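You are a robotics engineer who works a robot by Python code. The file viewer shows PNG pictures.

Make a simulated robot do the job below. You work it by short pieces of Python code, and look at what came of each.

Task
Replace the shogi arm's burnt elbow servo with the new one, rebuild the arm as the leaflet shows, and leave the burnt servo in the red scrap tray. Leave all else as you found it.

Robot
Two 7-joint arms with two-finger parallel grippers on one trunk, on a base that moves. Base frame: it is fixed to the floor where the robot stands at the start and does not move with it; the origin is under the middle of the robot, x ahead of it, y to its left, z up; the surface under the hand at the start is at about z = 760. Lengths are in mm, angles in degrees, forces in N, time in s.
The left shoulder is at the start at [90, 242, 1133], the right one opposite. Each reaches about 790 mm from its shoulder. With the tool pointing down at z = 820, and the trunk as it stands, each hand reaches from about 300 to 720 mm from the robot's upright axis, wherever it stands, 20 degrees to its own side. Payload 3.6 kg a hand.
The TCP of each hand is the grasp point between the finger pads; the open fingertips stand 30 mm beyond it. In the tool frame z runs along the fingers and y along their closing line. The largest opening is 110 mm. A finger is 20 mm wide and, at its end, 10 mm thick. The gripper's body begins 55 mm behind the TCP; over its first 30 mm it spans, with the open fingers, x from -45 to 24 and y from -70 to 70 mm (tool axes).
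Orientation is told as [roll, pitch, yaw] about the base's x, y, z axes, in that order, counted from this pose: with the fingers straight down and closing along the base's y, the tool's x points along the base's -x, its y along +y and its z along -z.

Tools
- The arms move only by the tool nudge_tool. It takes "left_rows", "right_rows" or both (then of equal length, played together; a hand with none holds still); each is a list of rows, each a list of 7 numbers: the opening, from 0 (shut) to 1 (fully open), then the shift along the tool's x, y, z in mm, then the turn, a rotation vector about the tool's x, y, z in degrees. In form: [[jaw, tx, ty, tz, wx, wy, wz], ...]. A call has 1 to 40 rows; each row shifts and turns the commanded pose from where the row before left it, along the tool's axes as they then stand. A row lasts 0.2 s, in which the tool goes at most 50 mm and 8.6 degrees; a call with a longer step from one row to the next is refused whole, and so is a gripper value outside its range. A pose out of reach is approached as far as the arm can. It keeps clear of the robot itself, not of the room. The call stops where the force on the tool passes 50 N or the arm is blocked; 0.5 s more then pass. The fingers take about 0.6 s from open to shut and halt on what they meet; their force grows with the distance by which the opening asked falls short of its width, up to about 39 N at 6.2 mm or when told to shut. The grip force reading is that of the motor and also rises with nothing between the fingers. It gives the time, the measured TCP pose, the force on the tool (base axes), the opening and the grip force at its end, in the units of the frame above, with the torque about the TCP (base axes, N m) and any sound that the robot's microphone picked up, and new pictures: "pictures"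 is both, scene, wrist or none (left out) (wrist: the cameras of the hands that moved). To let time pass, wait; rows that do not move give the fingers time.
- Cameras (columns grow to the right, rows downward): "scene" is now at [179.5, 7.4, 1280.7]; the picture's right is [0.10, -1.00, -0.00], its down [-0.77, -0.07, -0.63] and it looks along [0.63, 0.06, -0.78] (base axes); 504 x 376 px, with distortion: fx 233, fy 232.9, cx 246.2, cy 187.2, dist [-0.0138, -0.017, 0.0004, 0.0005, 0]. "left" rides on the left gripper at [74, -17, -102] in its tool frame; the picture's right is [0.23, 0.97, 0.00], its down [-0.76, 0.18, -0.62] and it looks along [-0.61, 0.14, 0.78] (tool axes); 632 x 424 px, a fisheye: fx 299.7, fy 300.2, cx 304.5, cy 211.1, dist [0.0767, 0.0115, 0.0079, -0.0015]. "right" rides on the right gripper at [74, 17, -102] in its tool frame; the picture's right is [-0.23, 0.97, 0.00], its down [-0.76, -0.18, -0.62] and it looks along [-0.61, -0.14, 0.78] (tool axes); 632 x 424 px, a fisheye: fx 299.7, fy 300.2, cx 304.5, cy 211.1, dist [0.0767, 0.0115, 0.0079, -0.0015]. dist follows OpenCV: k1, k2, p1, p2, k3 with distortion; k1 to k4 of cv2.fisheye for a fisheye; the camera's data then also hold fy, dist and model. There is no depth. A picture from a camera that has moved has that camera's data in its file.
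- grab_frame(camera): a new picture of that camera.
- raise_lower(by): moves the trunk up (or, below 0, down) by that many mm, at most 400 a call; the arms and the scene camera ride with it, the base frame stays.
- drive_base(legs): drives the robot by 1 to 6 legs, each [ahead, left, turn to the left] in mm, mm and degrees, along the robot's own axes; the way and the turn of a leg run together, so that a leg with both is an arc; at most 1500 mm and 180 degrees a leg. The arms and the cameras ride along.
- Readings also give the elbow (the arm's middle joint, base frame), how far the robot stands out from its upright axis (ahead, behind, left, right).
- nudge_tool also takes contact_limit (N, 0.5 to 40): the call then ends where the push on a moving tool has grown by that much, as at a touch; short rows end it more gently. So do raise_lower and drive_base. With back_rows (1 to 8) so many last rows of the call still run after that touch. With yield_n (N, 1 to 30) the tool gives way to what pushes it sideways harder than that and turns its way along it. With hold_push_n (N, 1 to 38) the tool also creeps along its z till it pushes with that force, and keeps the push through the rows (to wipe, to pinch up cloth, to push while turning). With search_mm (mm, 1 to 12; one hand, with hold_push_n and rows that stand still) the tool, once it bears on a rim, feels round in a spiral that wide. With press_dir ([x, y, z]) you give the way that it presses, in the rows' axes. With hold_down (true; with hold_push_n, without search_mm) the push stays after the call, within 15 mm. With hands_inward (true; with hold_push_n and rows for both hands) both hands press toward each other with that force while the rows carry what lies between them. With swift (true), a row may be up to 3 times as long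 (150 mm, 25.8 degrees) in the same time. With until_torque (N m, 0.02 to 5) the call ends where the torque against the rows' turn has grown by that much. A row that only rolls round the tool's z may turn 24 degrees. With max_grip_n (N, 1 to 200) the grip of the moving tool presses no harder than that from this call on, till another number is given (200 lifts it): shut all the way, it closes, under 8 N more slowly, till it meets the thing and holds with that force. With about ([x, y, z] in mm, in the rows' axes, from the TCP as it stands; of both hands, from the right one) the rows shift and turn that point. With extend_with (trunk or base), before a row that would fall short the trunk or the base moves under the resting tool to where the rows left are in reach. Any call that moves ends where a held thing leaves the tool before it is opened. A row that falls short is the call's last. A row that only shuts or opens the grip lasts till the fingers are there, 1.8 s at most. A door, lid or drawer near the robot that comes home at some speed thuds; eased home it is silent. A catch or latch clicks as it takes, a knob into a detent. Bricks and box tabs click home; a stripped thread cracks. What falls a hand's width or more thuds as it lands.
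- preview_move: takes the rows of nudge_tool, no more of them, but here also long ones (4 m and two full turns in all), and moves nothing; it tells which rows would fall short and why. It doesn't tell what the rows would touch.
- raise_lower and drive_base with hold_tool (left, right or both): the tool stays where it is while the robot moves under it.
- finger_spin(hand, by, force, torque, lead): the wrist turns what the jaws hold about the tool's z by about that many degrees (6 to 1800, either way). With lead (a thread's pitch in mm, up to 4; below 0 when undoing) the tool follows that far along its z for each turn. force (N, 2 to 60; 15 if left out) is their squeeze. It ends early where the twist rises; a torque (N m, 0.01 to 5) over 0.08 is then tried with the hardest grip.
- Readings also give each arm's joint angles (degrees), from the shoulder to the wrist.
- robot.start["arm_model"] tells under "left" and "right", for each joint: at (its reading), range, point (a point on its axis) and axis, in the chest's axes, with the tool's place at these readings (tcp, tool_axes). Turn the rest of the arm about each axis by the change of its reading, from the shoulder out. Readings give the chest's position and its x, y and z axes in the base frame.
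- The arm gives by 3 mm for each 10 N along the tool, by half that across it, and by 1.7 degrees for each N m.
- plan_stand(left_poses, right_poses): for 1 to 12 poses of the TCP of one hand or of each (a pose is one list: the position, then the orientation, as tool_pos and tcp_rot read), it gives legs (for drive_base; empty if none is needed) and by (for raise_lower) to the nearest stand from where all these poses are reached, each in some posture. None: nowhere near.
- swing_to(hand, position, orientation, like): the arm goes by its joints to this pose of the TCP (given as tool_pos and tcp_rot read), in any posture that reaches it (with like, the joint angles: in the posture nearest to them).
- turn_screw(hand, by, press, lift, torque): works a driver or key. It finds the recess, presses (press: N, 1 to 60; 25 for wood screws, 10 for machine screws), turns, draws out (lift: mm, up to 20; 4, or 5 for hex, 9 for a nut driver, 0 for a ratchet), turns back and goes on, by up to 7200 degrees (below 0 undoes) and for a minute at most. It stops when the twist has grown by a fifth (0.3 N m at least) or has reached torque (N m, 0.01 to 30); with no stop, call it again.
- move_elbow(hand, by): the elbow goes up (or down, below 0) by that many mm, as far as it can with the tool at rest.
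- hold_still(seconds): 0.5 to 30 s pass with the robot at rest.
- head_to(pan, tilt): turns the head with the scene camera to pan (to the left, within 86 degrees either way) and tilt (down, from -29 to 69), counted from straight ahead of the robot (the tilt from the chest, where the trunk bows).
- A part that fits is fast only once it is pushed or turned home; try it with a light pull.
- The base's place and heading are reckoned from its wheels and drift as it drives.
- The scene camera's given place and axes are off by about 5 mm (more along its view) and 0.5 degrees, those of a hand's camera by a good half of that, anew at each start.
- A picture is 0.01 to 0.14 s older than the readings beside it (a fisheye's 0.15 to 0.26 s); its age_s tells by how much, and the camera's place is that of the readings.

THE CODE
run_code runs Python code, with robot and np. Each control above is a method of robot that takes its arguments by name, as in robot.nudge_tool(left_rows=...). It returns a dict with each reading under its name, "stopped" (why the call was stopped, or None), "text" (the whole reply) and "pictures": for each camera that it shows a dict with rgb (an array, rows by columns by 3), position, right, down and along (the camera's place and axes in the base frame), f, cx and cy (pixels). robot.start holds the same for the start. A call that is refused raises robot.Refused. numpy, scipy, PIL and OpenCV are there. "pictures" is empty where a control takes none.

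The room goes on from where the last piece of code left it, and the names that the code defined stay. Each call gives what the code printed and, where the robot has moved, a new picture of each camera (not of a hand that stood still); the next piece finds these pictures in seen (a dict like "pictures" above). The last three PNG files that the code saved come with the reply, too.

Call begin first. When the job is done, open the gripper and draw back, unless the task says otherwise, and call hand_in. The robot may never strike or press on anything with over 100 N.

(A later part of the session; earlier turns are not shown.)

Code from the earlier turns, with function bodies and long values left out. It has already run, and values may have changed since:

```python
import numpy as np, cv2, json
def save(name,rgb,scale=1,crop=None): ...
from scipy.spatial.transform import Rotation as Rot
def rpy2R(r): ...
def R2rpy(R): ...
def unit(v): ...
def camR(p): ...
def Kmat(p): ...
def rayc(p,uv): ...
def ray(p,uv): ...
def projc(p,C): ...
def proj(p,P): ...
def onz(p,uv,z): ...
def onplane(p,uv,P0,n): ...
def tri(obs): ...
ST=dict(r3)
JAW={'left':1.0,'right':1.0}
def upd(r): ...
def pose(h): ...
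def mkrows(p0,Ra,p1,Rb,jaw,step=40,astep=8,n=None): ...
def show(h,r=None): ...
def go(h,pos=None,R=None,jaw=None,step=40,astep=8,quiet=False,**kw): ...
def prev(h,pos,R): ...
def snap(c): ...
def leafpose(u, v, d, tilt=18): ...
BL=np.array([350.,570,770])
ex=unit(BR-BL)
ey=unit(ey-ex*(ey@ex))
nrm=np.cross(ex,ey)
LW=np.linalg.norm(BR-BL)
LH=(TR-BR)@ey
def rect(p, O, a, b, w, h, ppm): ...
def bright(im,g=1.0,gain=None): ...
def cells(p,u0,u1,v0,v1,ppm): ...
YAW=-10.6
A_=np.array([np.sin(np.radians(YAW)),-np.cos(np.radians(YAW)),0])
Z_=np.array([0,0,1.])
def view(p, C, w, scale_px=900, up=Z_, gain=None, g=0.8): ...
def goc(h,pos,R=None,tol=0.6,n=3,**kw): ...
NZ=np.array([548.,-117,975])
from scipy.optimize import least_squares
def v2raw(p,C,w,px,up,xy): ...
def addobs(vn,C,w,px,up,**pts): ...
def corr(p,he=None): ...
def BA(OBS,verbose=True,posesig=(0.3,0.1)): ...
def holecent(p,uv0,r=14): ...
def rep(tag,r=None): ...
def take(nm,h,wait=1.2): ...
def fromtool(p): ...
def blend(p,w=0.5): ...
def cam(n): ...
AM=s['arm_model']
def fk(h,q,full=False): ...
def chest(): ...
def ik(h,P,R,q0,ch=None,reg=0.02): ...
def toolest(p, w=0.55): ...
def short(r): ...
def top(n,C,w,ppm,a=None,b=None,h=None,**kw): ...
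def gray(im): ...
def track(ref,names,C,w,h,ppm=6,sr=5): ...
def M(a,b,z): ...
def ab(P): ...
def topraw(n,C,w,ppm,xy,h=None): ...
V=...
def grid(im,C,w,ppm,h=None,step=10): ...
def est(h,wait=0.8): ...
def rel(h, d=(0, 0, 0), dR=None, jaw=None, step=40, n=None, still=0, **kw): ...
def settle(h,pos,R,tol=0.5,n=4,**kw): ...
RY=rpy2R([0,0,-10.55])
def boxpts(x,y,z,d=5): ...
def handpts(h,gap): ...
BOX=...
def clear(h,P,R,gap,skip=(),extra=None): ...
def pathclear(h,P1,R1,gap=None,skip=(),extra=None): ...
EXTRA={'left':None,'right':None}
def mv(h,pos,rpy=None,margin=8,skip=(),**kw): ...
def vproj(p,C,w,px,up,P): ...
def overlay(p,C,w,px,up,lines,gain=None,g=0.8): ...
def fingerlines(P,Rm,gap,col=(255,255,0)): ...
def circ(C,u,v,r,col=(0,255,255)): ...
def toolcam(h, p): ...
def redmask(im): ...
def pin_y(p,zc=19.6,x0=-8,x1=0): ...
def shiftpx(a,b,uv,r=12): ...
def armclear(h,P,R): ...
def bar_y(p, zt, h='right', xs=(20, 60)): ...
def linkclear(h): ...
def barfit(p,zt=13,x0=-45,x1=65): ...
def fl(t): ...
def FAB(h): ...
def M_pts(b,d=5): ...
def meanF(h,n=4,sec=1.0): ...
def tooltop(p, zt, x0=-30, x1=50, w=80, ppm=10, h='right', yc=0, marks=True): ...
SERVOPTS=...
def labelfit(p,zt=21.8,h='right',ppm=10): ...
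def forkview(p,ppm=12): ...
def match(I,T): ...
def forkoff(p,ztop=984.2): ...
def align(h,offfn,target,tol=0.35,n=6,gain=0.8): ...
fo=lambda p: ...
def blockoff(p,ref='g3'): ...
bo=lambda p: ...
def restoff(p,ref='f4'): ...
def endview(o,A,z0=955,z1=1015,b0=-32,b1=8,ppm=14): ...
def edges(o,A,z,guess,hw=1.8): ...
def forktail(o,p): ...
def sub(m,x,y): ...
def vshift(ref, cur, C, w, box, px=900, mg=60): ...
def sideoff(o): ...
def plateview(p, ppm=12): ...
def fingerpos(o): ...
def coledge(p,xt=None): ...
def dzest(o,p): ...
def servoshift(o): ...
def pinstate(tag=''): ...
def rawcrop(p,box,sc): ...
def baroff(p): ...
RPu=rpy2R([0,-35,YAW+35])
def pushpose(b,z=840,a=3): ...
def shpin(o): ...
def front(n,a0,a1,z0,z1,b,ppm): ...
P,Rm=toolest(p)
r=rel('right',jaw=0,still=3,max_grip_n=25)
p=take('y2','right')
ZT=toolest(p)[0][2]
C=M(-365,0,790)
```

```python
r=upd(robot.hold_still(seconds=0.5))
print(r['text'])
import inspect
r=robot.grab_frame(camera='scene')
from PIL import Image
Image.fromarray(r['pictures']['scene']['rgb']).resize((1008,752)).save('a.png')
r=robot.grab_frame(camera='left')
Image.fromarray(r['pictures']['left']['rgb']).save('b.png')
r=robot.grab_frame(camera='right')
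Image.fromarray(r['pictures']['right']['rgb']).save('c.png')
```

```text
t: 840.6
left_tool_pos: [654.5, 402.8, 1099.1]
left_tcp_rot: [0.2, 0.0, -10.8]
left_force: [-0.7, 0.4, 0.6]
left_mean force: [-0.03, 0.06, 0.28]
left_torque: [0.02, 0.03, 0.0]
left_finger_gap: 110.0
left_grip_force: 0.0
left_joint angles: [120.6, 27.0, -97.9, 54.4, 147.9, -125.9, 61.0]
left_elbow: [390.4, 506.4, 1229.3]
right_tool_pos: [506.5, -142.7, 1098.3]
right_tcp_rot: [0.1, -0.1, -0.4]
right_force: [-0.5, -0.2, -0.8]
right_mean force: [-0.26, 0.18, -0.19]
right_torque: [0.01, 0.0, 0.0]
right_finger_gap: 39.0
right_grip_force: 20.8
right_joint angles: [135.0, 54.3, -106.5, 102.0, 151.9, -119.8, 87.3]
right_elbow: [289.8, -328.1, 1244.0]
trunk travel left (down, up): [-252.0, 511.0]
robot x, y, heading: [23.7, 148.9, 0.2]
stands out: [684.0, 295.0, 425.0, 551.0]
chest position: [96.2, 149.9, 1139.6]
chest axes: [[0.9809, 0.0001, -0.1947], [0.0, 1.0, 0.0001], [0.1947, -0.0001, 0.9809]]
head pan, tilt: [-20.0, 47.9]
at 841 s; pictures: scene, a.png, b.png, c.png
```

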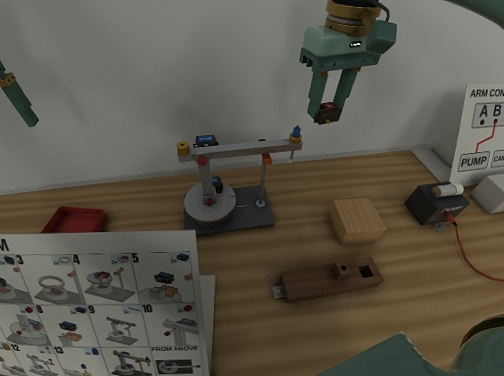

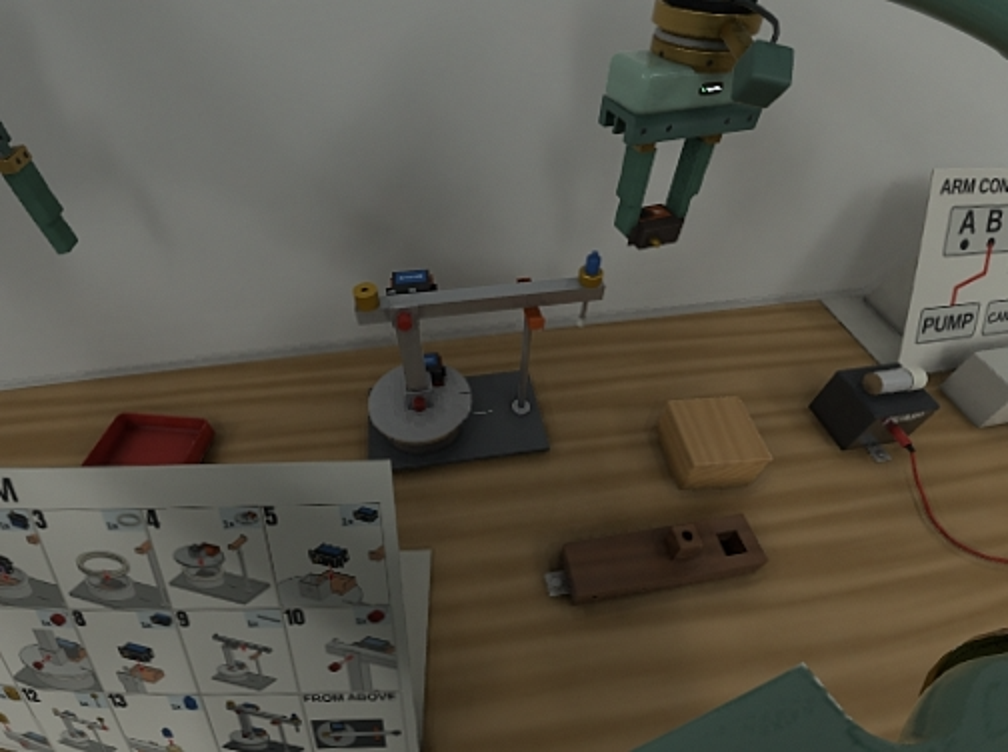

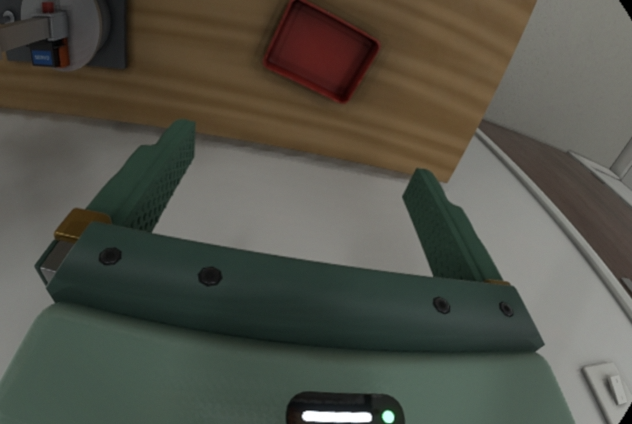

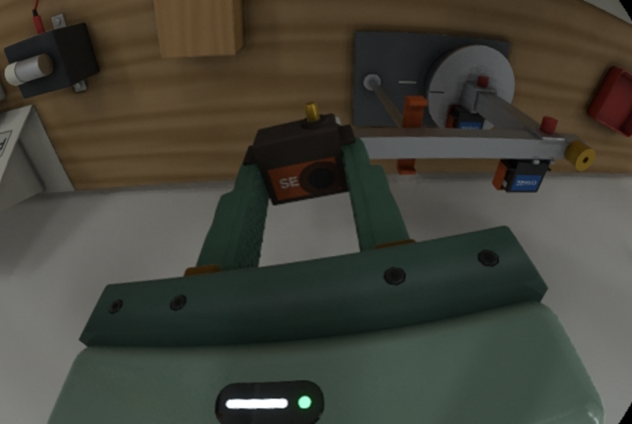

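```python
r=upd(robot.head_to(pan=80,tilt=55)); Image.fromarray(r['pictures']['scene']['rgb']).resize((1008,752)).save('a.png')
r=upd(robot.head_to(pan=45,tilt=55)); Image.fromarray(r['pictures']['scene']['rgb']).resize((1008,752)).save('b.png')
r=upd(robot.head_to(pan=10,tilt=50)); Image.fromarray(r['pictures']['scene']['rgb']).resize((1008,752)).save('c.png')
T=M(-351,-17,803)
print(T)
for yaw in (-23.5,-10,10,30,66.5):
    print(yaw,robot.plan_stand(right_poses=[[*T,0,0,yaw],[*(T+[0,0,300]),0,0,yaw]])['text'])
```

```text
[647.9 423.1 803. ]
-23.5 legs: [[75.0, 300.0, 0.0], [0.0, 0.0, 15.0]]
by: 0.0
-10 legs: [[75.0, 300.0, 0.0], [0.0, 0.0, 15.0]]
by: 0.0
10 legs: [[75.0, 300.0, 0.0], [0.0, 0.0, 15.0]]
by: 0.0
30 legs: [[75.0, 300.0, 0.0], [0.0, 0.0, 15.0]]
by: 0.0
66.5 legs: [[75.0, 300.0, 0.0], [0.0, 0.0, 15.0]]
by: 0.0
at 846 s; pictures: scene, a.png, b.png, c.png
```

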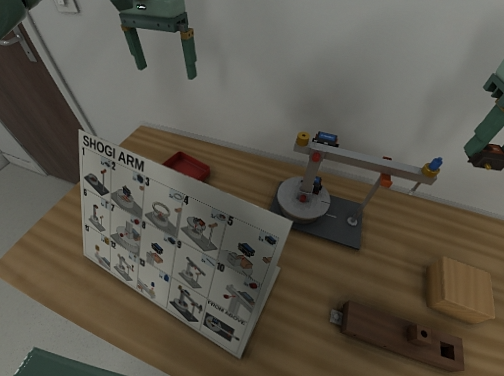

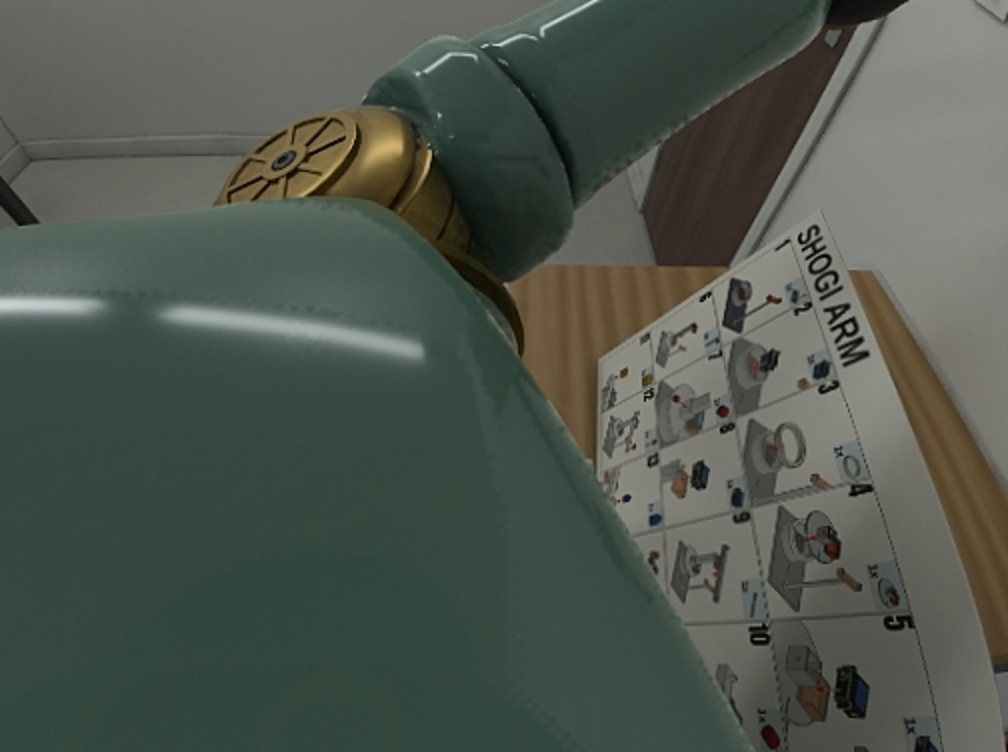

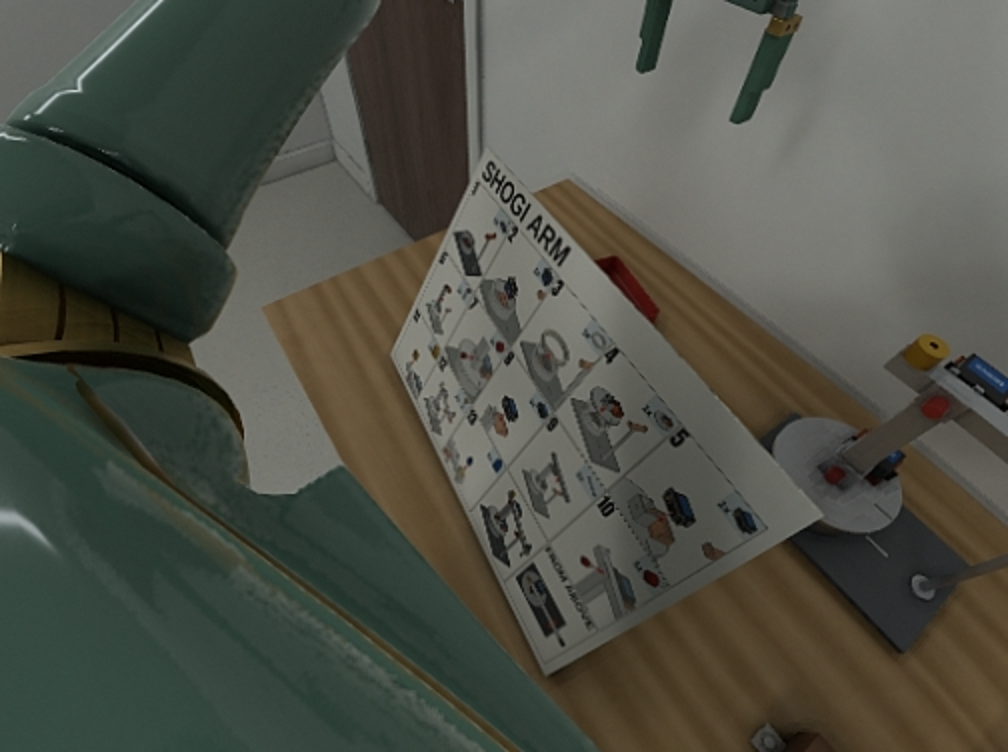

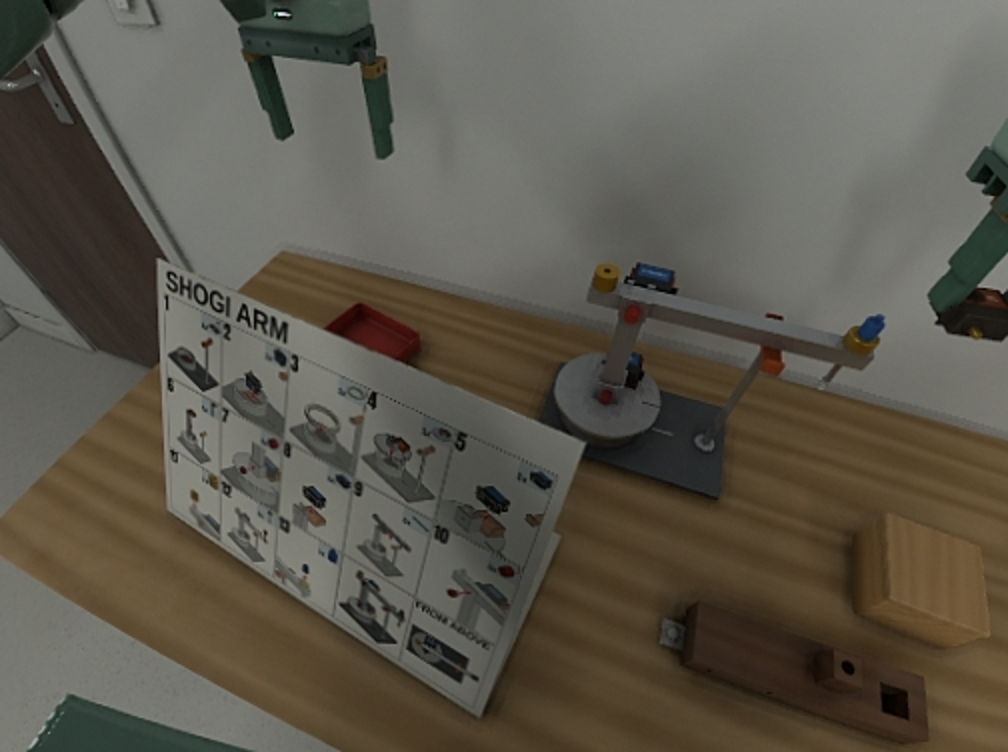

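```python
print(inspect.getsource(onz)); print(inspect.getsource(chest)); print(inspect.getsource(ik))
print(robot.start['text'][:1500])
r=upd(robot.head_to(pan=45,tilt=60)); p=r['pictures']['scene']; Image.fromarray(p['rgb']).resize((1008,752)).save('a.png')
PS=p
c0=list(ST['chest position'])
for dy in (150,200,250,300,330):
  for yaw in (-23.5,10,30,66.5):
    ST['chest position']=(np.array(c0)+[0.16*dy,dy,0]).tolist()
    print(dy,yaw,armclear('right',T,rpy2R([0,0,yaw])))
ST['chest position']=c0
```

```text
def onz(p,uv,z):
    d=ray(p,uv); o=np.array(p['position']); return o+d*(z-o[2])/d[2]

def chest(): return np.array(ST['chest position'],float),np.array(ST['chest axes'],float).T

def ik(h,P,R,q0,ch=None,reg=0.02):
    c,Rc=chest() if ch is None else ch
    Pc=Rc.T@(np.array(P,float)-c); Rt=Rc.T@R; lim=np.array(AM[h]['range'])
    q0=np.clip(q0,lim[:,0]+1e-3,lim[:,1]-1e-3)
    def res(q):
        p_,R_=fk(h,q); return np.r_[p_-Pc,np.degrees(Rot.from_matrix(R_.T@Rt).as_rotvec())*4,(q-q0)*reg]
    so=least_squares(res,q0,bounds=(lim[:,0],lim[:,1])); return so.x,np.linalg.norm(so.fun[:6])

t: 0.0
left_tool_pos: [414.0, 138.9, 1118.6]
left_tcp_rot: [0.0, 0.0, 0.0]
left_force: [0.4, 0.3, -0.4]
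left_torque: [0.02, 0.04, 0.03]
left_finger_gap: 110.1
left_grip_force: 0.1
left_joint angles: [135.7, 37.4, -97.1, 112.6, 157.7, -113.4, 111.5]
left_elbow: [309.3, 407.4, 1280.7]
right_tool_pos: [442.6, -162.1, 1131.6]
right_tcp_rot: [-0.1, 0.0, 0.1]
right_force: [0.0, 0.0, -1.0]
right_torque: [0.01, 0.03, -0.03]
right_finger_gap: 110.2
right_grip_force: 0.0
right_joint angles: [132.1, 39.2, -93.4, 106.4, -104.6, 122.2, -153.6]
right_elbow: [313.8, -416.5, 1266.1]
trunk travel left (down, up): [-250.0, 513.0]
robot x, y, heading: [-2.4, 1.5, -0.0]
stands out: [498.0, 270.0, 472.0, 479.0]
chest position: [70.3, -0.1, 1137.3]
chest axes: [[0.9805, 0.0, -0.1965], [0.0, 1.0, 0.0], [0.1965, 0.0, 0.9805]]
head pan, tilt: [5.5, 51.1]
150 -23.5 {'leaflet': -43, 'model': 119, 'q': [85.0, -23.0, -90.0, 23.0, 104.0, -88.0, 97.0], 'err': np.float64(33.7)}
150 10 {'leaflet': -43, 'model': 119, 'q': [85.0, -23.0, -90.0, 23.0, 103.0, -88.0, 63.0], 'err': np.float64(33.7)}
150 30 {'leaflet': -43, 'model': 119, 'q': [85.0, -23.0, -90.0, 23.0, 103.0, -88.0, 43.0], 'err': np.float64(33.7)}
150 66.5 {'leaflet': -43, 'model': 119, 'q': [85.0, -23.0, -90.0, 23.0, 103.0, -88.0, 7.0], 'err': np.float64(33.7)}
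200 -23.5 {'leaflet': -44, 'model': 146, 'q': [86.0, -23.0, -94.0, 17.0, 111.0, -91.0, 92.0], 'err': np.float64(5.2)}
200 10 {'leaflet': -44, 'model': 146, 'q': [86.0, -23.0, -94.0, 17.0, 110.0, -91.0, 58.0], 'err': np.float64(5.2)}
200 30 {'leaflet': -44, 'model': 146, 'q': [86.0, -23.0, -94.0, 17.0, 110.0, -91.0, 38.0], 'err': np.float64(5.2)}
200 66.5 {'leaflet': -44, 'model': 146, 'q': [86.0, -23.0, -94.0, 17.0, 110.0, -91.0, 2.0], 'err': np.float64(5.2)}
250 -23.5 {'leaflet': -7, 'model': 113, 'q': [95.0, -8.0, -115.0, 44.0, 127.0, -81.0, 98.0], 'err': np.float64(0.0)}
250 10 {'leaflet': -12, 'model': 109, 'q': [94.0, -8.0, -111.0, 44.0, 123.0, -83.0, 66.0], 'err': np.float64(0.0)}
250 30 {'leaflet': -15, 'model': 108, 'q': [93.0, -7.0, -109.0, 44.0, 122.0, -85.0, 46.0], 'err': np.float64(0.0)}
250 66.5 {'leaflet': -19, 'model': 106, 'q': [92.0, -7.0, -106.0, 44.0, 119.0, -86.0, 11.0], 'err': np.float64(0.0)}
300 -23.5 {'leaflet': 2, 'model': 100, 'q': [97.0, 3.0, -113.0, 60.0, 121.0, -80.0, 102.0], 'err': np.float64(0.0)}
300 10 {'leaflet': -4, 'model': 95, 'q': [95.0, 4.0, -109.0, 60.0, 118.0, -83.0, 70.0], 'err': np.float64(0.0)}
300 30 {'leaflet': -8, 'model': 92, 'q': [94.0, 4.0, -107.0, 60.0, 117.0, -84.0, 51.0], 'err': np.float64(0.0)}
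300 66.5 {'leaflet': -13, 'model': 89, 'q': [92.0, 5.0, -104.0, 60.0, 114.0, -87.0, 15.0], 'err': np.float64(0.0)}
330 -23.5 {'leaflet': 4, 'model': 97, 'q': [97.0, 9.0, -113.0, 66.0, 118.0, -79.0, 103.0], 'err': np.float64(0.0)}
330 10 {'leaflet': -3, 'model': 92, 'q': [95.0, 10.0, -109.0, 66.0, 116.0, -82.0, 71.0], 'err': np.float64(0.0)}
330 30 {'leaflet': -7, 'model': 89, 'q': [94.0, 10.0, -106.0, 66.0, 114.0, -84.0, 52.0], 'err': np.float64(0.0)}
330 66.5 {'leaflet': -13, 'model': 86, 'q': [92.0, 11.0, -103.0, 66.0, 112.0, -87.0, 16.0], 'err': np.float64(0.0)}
at 847 s; pictures: scene, a.png
```

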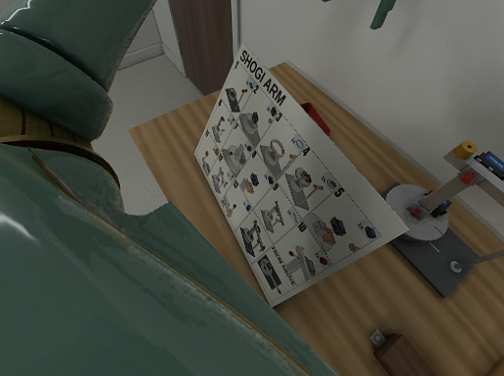

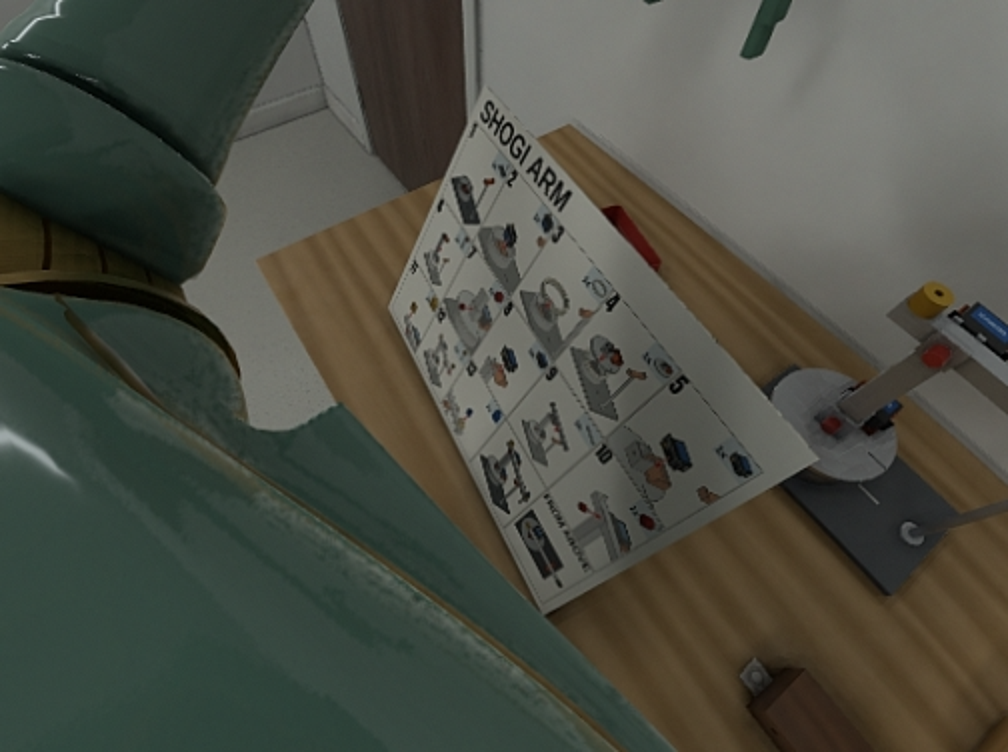

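```python
print('corner',onz(PS,(128.5,131),763),onz(PS,(287,62),763),onz(PS,(170,200),763))
print(AM['right']['range'])
def lclear(h,q,ch):
    c,Rc=ch; _,_,pts=fk(h,q,True); pts=[Rc@p+c for p in pts]
    W=np.vstack([np.linspace(pts[1],pts[3],20),np.linspace(pts[3],pts[5],20)])
    d=W-BL; Q=np.stack([d@ex,d@ey,d@nrm],1); e_=np.maximum(np.array([-10,0,-12])-Q,Q-np.array([LW+8,LH+8,6]))
    return np.min(np.linalg.norm(np.maximum(e_,0),axis=1))-60,pts
def ikE(h,P,R,q0,ch,ez):
    c,Rc=ch; Pc=Rc.T@(np.array(P,float)-c); Rt=Rc.T@R; lim=np.array(AM[h]['range'])
    q0=np.clip(q0,lim[:,0]+1e-3,lim[:,1]-1e-3)
    def res(q):
        p_,R_,pts=fk(h,q,True); return np.r_[p_-Pc,np.degrees(Rot.from_matrix(R_.T@Rt).as_rotvec())*4,((Rc@pts[3]+c)[2]-ez)*0.02]
    so=least_squares(res,q0,bounds=(lim[:,0],lim[:,1])); return so.x,np.linalg.norm(so.fun[:6])
c,Rc=chest()
print([ (Rc@p+c).round(0).tolist() for p in fk('right',ST['right_joint angles'],True)[2]])
for dy in (300,380,460):
  for dz in (0,80,160):
    ch=(c+[0.16*dy,dy,dz],Rc)
    q,e=ik('right',T,rpy2R([0,0,-23.5]),np.array(ST['right_joint angles']),ch); cl,pts=lclear('right',q,ch)
    q2,e2=ikE('right',T,rpy2R([0,0,-23.5]),q,ch,1500); cl2,pts2=lclear('right',q2,ch)
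    print(dy,dz,'near',round(cl),pts[3].round(0),pts[5].round(0),round(e,1),'| high',round(cl2),pts2[3].round(0),q2.round(0),round(e2,1))
```

```text
corner [271.3 786.  763. ] [863.7 674.6 763. ] [223.7 511.5 763. ]
[[-66.0, 170.0], [-23.0, 147.0], [-147.0, 147.0], [2.0, 144.0], [-164.0, 164.0], [-164.0, 164.0], [-172.0, 172.0]]
[[115.0, -24.0, 1136.0], [115.0, -92.0, 1136.0], [161.0, -168.0, 1166.0], [290.0, -329.0, 1243.0], [372.0, -283.0, 1265.0], [506.0, -142.0, 1290.0], [506.0, -142.0, 1235.0]]
300 0 near 2 [ 474.  218. 1100.] [648. 423. 993.] 0.0 | high 48 [ 469.  271. 1163.] [ 111.   -9. -147.   60.  153.  -58.   84.] 0.2
300 80 near 31 [ 461.  248. 1128.] [648. 423. 993.] 0.0 | high 45 [ 464.  282. 1166.] [  96.  -11. -147.   46.  148.  -57.   82.] 0.2
300 160 near 5 [ 412.  318. 1140.] [641. 420. 996.] 6.5 | high 6 [ 413.  317. 1141.] [  74.  -17. -139.   12.  142.  -65.   71.] 6.5
380 0 near 6 [ 479.  216. 1105.] [648. 423. 993.] 0.0 | high 62 [ 485.  283. 1187.] [ 115.    4. -147.   75.  142.  -51.   84.] 0.1
380 80 near 45 [ 475.  241. 1137.] [648. 423. 993.] 0.0 | high 65 [ 489.  294. 1197.] [ 102.    2. -147.   64.  137.  -48.   82.] 0.1
380 160 near 43 [ 461.  285. 1165.] [648. 423. 993.] 0.0 | high 54 [ 472.  315. 1196.] [  87.   -2. -147.   45.  139.  -49.   74.] 0.2
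460 0 near 6 [ 467.  228. 1108.] [648. 423. 993.] 0.0 | high 63 [ 487.  292. 1195.] [ 117.   17. -147.   84.  132.  -50.   83.] 0.1
460 80 near 43 [ 470.  251. 1142.] [648. 423. 993.] 0.0 | high 69 [ 496.  307. 1210.] [ 105.   14. -147.   74.  128.  -45.   80.] 0.1
460 160 near 48 [ 467.  289. 1175.] [648. 423. 993.] 0.0 | high 65 [ 490.  330. 1217.] [  91.   10. -147.   58.  131.  -42.   73.] 0.1
at 847 s; pictures: none, as the robot has not moved
```

```python
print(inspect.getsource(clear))
mv('left',[600,430,1150],[0,0,-5]); print(linkclear('left'))
mv('left',[430,680,1150],[0,0,10]); print(linkclear('left'))
mv('left',[170,800,1050],[0,15,10]); print(linkclear('left'))
p=take('leg1','left'); save('a.png',p['rgb'])
```

```text
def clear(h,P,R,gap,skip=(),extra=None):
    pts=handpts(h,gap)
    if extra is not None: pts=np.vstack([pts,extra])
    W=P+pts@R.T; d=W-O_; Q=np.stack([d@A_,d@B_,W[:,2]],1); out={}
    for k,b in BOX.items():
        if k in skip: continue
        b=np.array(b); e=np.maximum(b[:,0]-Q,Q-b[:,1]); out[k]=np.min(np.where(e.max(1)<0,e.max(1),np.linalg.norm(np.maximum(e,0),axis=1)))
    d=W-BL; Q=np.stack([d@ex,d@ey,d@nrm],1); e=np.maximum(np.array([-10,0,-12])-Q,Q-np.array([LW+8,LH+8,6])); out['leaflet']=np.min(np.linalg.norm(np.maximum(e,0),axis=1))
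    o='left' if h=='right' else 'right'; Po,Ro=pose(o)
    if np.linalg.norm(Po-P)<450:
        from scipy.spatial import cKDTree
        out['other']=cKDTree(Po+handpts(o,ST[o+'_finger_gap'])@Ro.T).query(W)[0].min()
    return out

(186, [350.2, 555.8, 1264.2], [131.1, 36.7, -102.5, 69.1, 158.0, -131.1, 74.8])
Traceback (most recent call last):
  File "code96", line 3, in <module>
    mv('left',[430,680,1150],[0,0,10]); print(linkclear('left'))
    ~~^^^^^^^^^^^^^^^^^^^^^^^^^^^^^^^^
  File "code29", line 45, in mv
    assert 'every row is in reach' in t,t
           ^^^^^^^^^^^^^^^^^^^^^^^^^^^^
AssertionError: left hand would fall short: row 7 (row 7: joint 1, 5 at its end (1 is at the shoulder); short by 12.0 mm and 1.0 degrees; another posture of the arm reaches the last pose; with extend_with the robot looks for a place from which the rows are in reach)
at 848 s; pictures: scene, left
```

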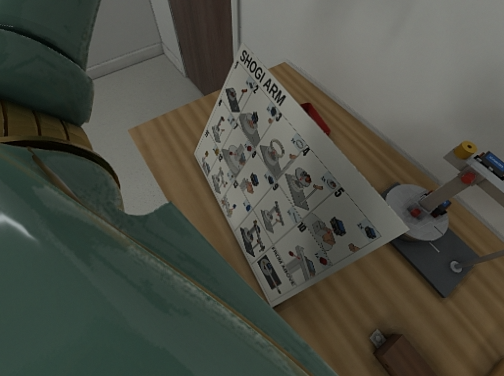

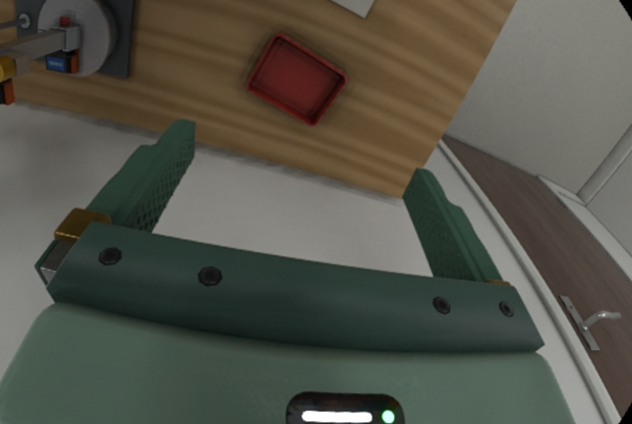

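```python
def canreach(h,pos,rpy):
    P0,Ra=pose(h); rows=mkrows(P0,Ra,np.array(pos,float),rpy2R(rpy),JAW[h],45,8)
    return robot.preview_move(**{h+'_rows':rows})['text']
print(canreach('left',[560,620,1110],[0,0,15]))
mv('left',[560,620,1110],[0,0,15]); print(linkclear('left'))
mv('left',[480,760,1020],[0,0,25]); print(linkclear('left'))
for c_ in (([200,850,950],[0,15,10]),([200,850,950],[0,0,10]),([200,850,900],[0,10,30]),([250,850,900],[0,20,10])):
    print(c_,canreach('left',*c_))
```

```text
every row is in reach
(184, [278.5, 641.6, 1220.6], [131.4, 58.3, -106.3, 69.3, 150.1, -132.4, 74.1])
(207, [199.9, 689.3, 1162.8], [123.0, 78.4, -103.3, 71.0, 133.7, -122.4, 59.2])
([200, 850, 950], [0, 15, 10]) every row is in reach
([200, 850, 950], [0, 0, 10]) every row is in reach
([200, 850, 900], [0, 10, 30]) every row is in reach
([250, 850, 900], [0, 20, 10]) every row is in reach
at 851 s; pictures: scene, left
```

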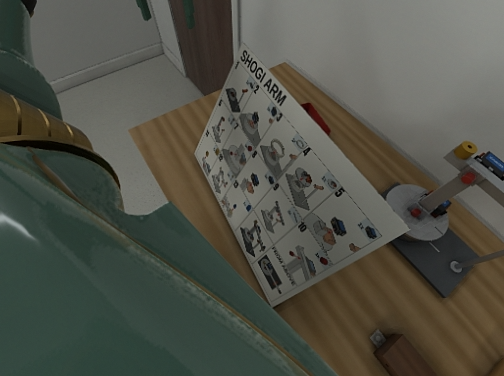

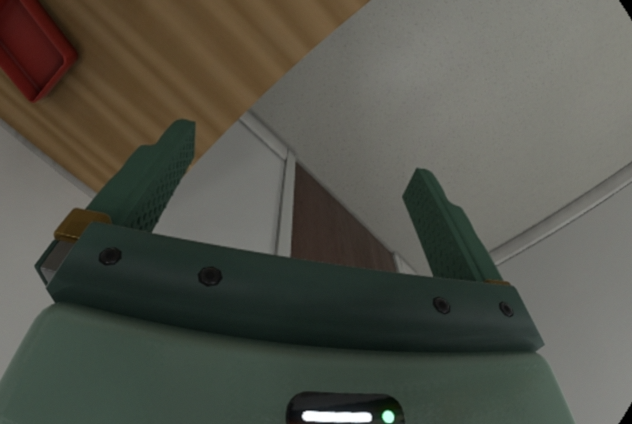

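```python
mv('left',[200,850,950],[0,15,10]); print(linkclear('left'))
p=take('leg1','left'); save('a.png',cv2.resize(p['rgb'],None,fx=1.6,fy=1.6)); print(p['position'],p['along'])
```

```text
(257, [15.3, 687.7, 1116.7], [108.7, 114.2, -92.0, 84.8, 134.9, -139.5, 33.2])
[ 162.6  822.6 1069.4] [ 0.3  0.2 -0.9]
at 854 s; pictures: scene, left, a.png
```

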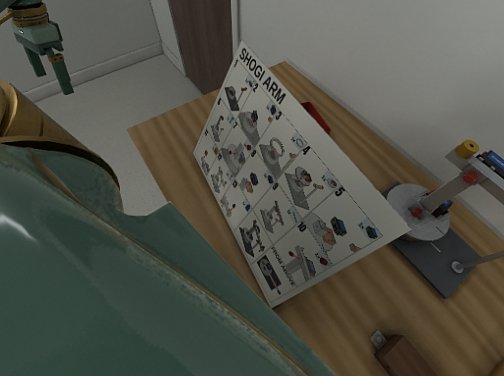

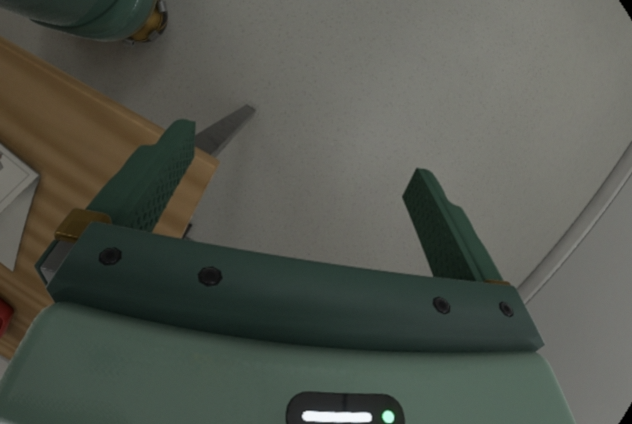

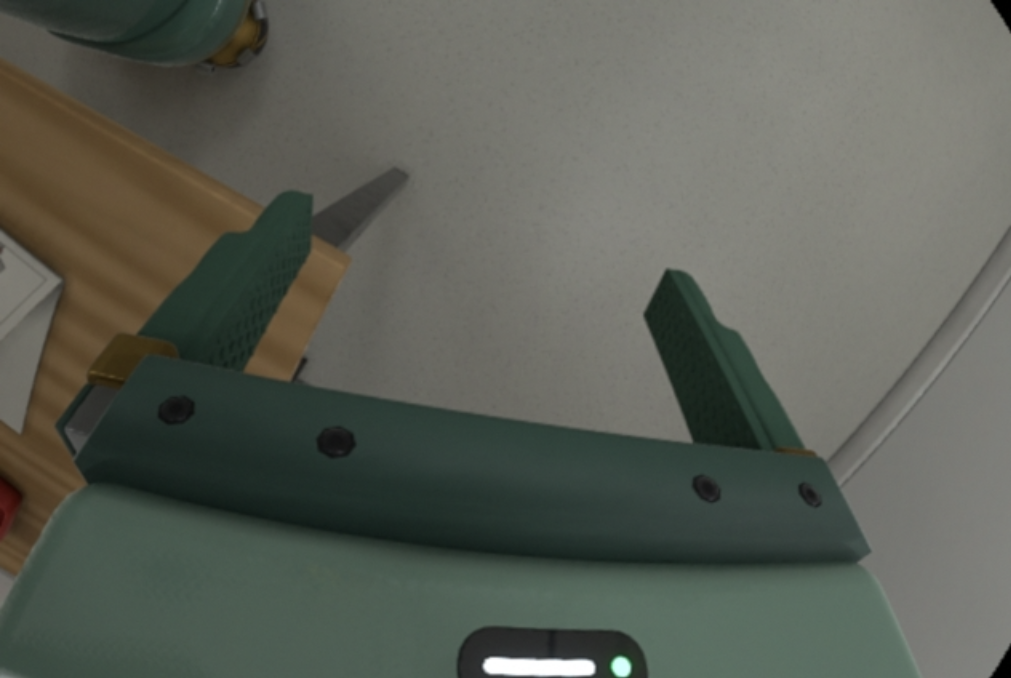

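```python
p=V['leg1']
for nm,uv,z in (('leg foot a',(246.5,105),0),('leg foot b',(256,110),0),('corner',(219,163),763),('wheel front',(150,41),100),('wheel left',(167,18),100),('wheel front z50',(150,41),50),('body front',(105,41),250),('body front',(105,41),180),('body',(157,3),250)):
    print(nm,onz(p,uv,z).round(0))
save('a.png',cv2.resize(p['rgb'][0:200,0:300],None,fx=3.5,fy=3.5,interpolation=cv2.INTER_CUBIC))
```

```text
leg foot a [272. 722.   0.]
leg foot b [277. 759.   0.]
corner [261. 787. 763.]
wheel front [173. 368. 100.]
wheel left [ 90. 398. 100.]
wheel front z50 [174. 344.  50.]
body front [207. 306. 250.]
body front [211. 262. 180.]
body [ 71. 423. 250.]
at 854 s; pictures: a.png
```

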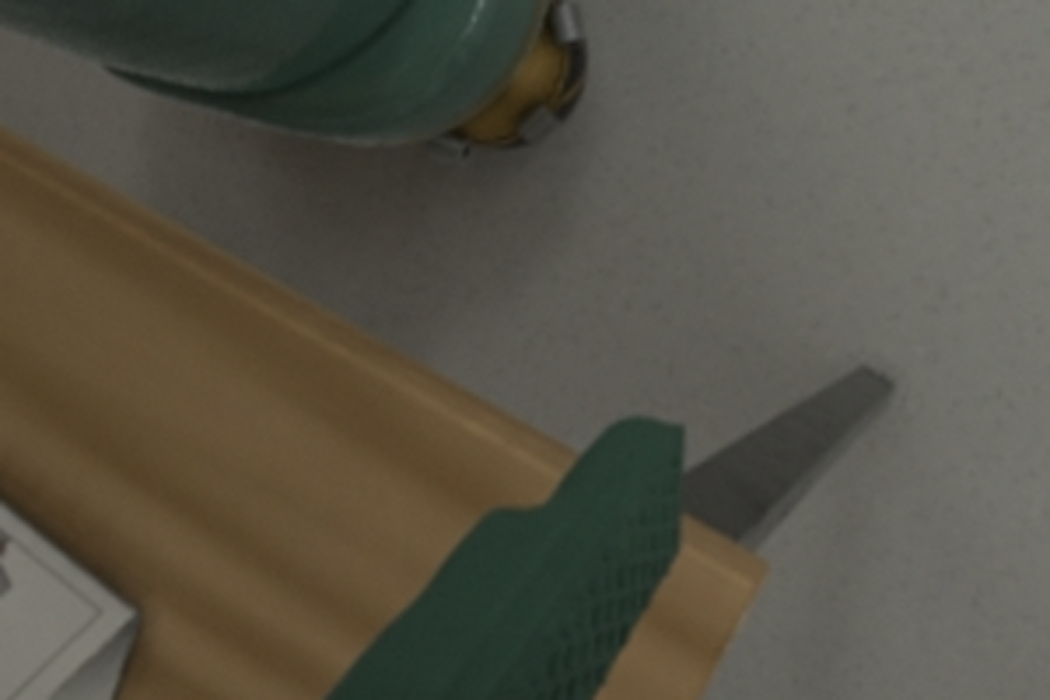

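```python
p=V['leg1']
print('left wall',onz(p,(570,222),0).round(0),onz(p,(620,155),0).round(0))
r=upd(robot.raise_lower(by=60,contact_limit=10)); print(r['text'])
```

```text
left wall [ 107. 2420.    0.] [-352. 2518.    0.]
t: 858.7
left_tool_pos: [201.0, 846.7, 1011.9]
left_tcp_rot: [0.1, 15.4, 10.3]
left_force: [-0.1, -0.5, 0.0]
left_torque: [0.01, 0.03, 0.0]
left_finger_gap: 110.0
left_grip_force: 0.0
left_joint angles: [43.1, 116.2, -65.5, 82.6, 140.4, -98.3, 8.1]
left_elbow: [38.9, 683.2, 1293.7]
right_tool_pos: [505.6, -142.3, 1157.7]
right_tcp_rot: [0.1, -0.2, -0.4]
right_force: [0.4, 0.1, 0.1]
right_torque: [-0.03, 0.01, -0.01]
right_finger_gap: 39.0
right_grip_force: 21.0
right_joint angles: [132.2, 51.5, -108.6, 97.1, 151.4, -118.3, 83.7]
right_elbow: [276.6, -322.5, 1306.8]
trunk travel left (down, up): [-307.0, 456.0]
robot x, y, heading: [23.6, 148.9, 0.2]
stands out: [532.0, 295.0, 771.0, 542.0]
chest position: [74.9, 150.2, 1194.8]
chest axes: [[0.9901, 0.0001, -0.1406], [-0.0001, 1.0, -0.0001], [0.1406, 0.0001, 0.9901]]
head pan, tilt: [44.9, 60.0]
at 859 s; pictures: scene, right, left
```

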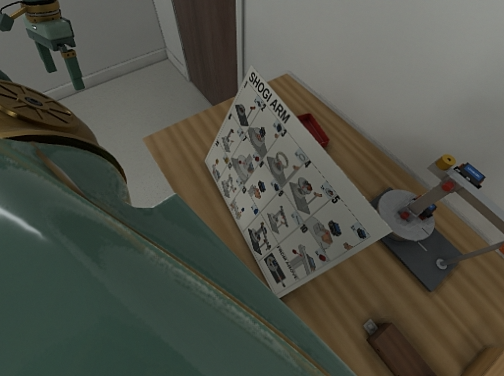

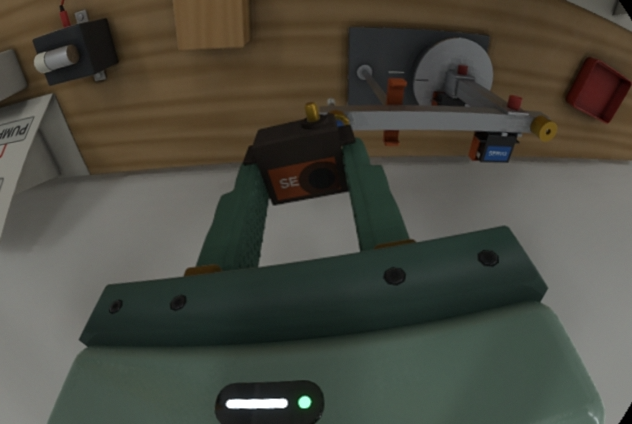

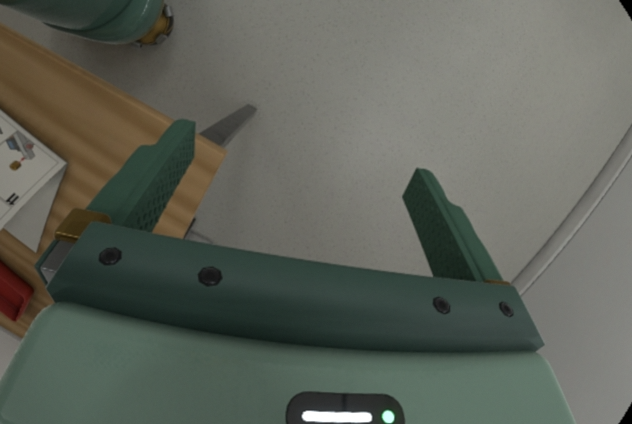

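```python
r=upd(robot.drive_base(legs=[[35,220,0]],contact_limit=10)); print(r['text'])
p=take('leg2','left'); save('a.png',cv2.resize(p['rgb'],None,fx=1.6,fy=1.6))
```

```text
t: 863.8
left_tool_pos: [236.0, 1067.6, 1012.1]
left_tcp_rot: [0.0, 15.4, 10.2]
left_force: [0.5, 0.4, 0.1]
left_torque: [-0.02, -0.02, 0.01]
left_finger_gap: 110.0
left_grip_force: 0.1
left_joint angles: [43.2, 116.3, -65.5, 82.6, 140.4, -98.4, 8.1]
left_elbow: [73.5, 902.6, 1292.0]
right_tool_pos: [538.5, 76.5, 1158.3]
right_tcp_rot: [0.1, -0.2, -0.4]
right_force: [-0.1, 0.2, -0.1]
right_torque: [-0.01, -0.01, -0.02]
right_finger_gap: 39.0
right_grip_force: 21.0
right_joint angles: [132.3, 51.5, -108.6, 97.1, 151.5, -118.3, 83.7]
right_elbow: [311.2, -99.5, 1307.0]
trunk travel left (down, up): [-308.0, 455.0]
robot x, y, heading: [58.5, 370.6, 0.1]
stands out: [532.0, 293.0, 772.0, 542.0]
chest position: [108.6, 370.8, 1195.8]
chest axes: [[0.9901, -0.001, -0.1405], [0.001, 1.0, -0.0003], [0.1405, 0.0002, 0.9901]]
head pan, tilt: [44.9, 60.0]
at 865 s; pictures: scene, right, left, a.png
```

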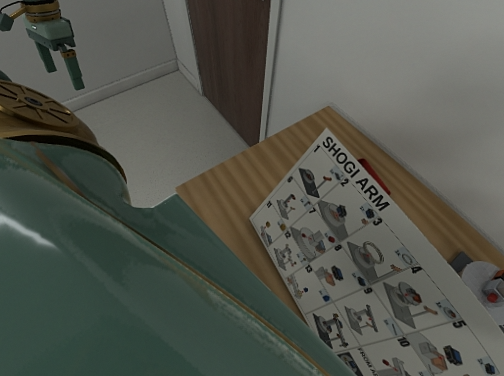

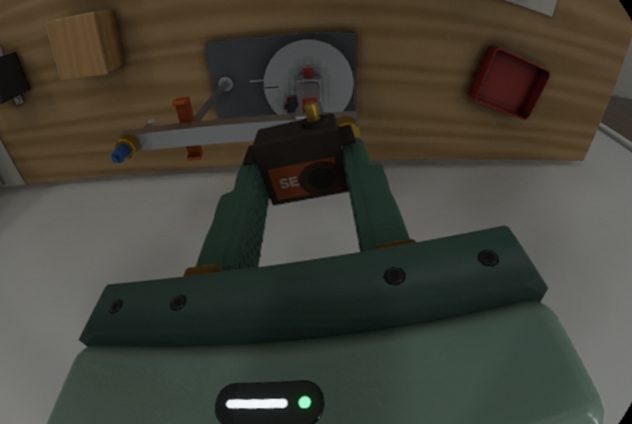

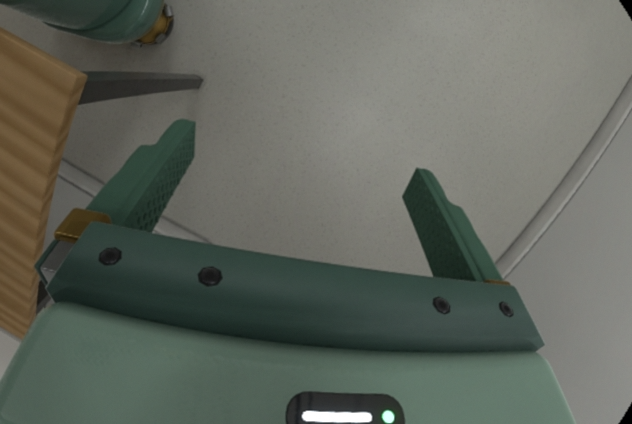

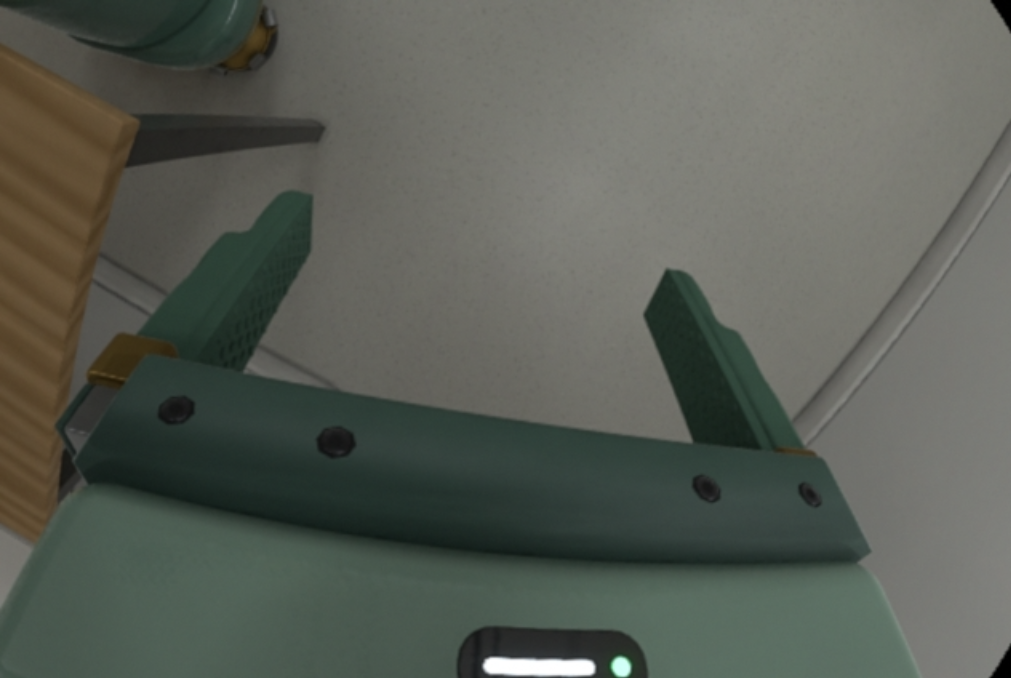

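```python
r=upd(robot.drive_base(legs=[[19,130,0]],contact_limit=10)); print(r['stopped'],ST['robot x, y, heading'],ST['chest position'],pose('right')[0],linkclear('right'))
p=take('leg3','left'); save('a.png',cv2.resize(p['rgb'],None,fx=1.6,fy=1.6))
ch=chest()
for yaw in (-23.5,):
  for z in (1100,1000,900,803):
    Tz=np.r_[T[:2],z]
    q,e=ik('right',Tz,rpy2R([0,0,yaw]),np.array(ST['right_joint angles']),ch); cl,pts=lclear('right',q,ch)
    q2,e2=ikE('right',Tz,rpy2R([0,0,yaw]),q,ch,1500); cl2,pts2=lclear('right',q2,ch)
    print(z,'near',round(cl),pts[3].round(0),pts[5].round(0),round(e,1),'| high',round(cl2),pts2[3].round(0),q2.round(0),round(e2,1))
```

```text
None [75.1, 497.9, -0.1] [126.3, 496.1, 1193.7] [ 557.2  204.8 1157.7] (178, [331.5, 32.0, 1305.2], [132.3, 51.5, -108.6, 97.1, 151.5, -118.3, 83.7])
1100 near 161 [ 438.  224. 1299.] [ 648.  423. 1290.] 0.0 | high 187 [ 420.  252. 1342.] [ 130.    4. -132.   64.  164.  -90.   91.] 0.1
1000 near 125 [ 452.  217. 1245.] [ 648.  423. 1190.] 0.0 | high 163 [ 433.  275. 1315.] [ 126.   -1. -145.   68.  164.  -70.   81.] 0.1
900 near 79 [ 458.  227. 1185.] [ 648.  423. 1090.] 0.0 | high 99 [ 452.  283. 1250.] [ 114.   -2. -147.   64.  155.  -61.   80.] 0.1
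803 near 22 [ 451.  256. 1124.] [648. 423. 993.] 0.0 | high 39 [ 455.  295. 1167.] [  98.   -4. -147.   52.  149.  -57.   78.] 0.2
at 869 s; pictures: scene, right, left, a.png
```

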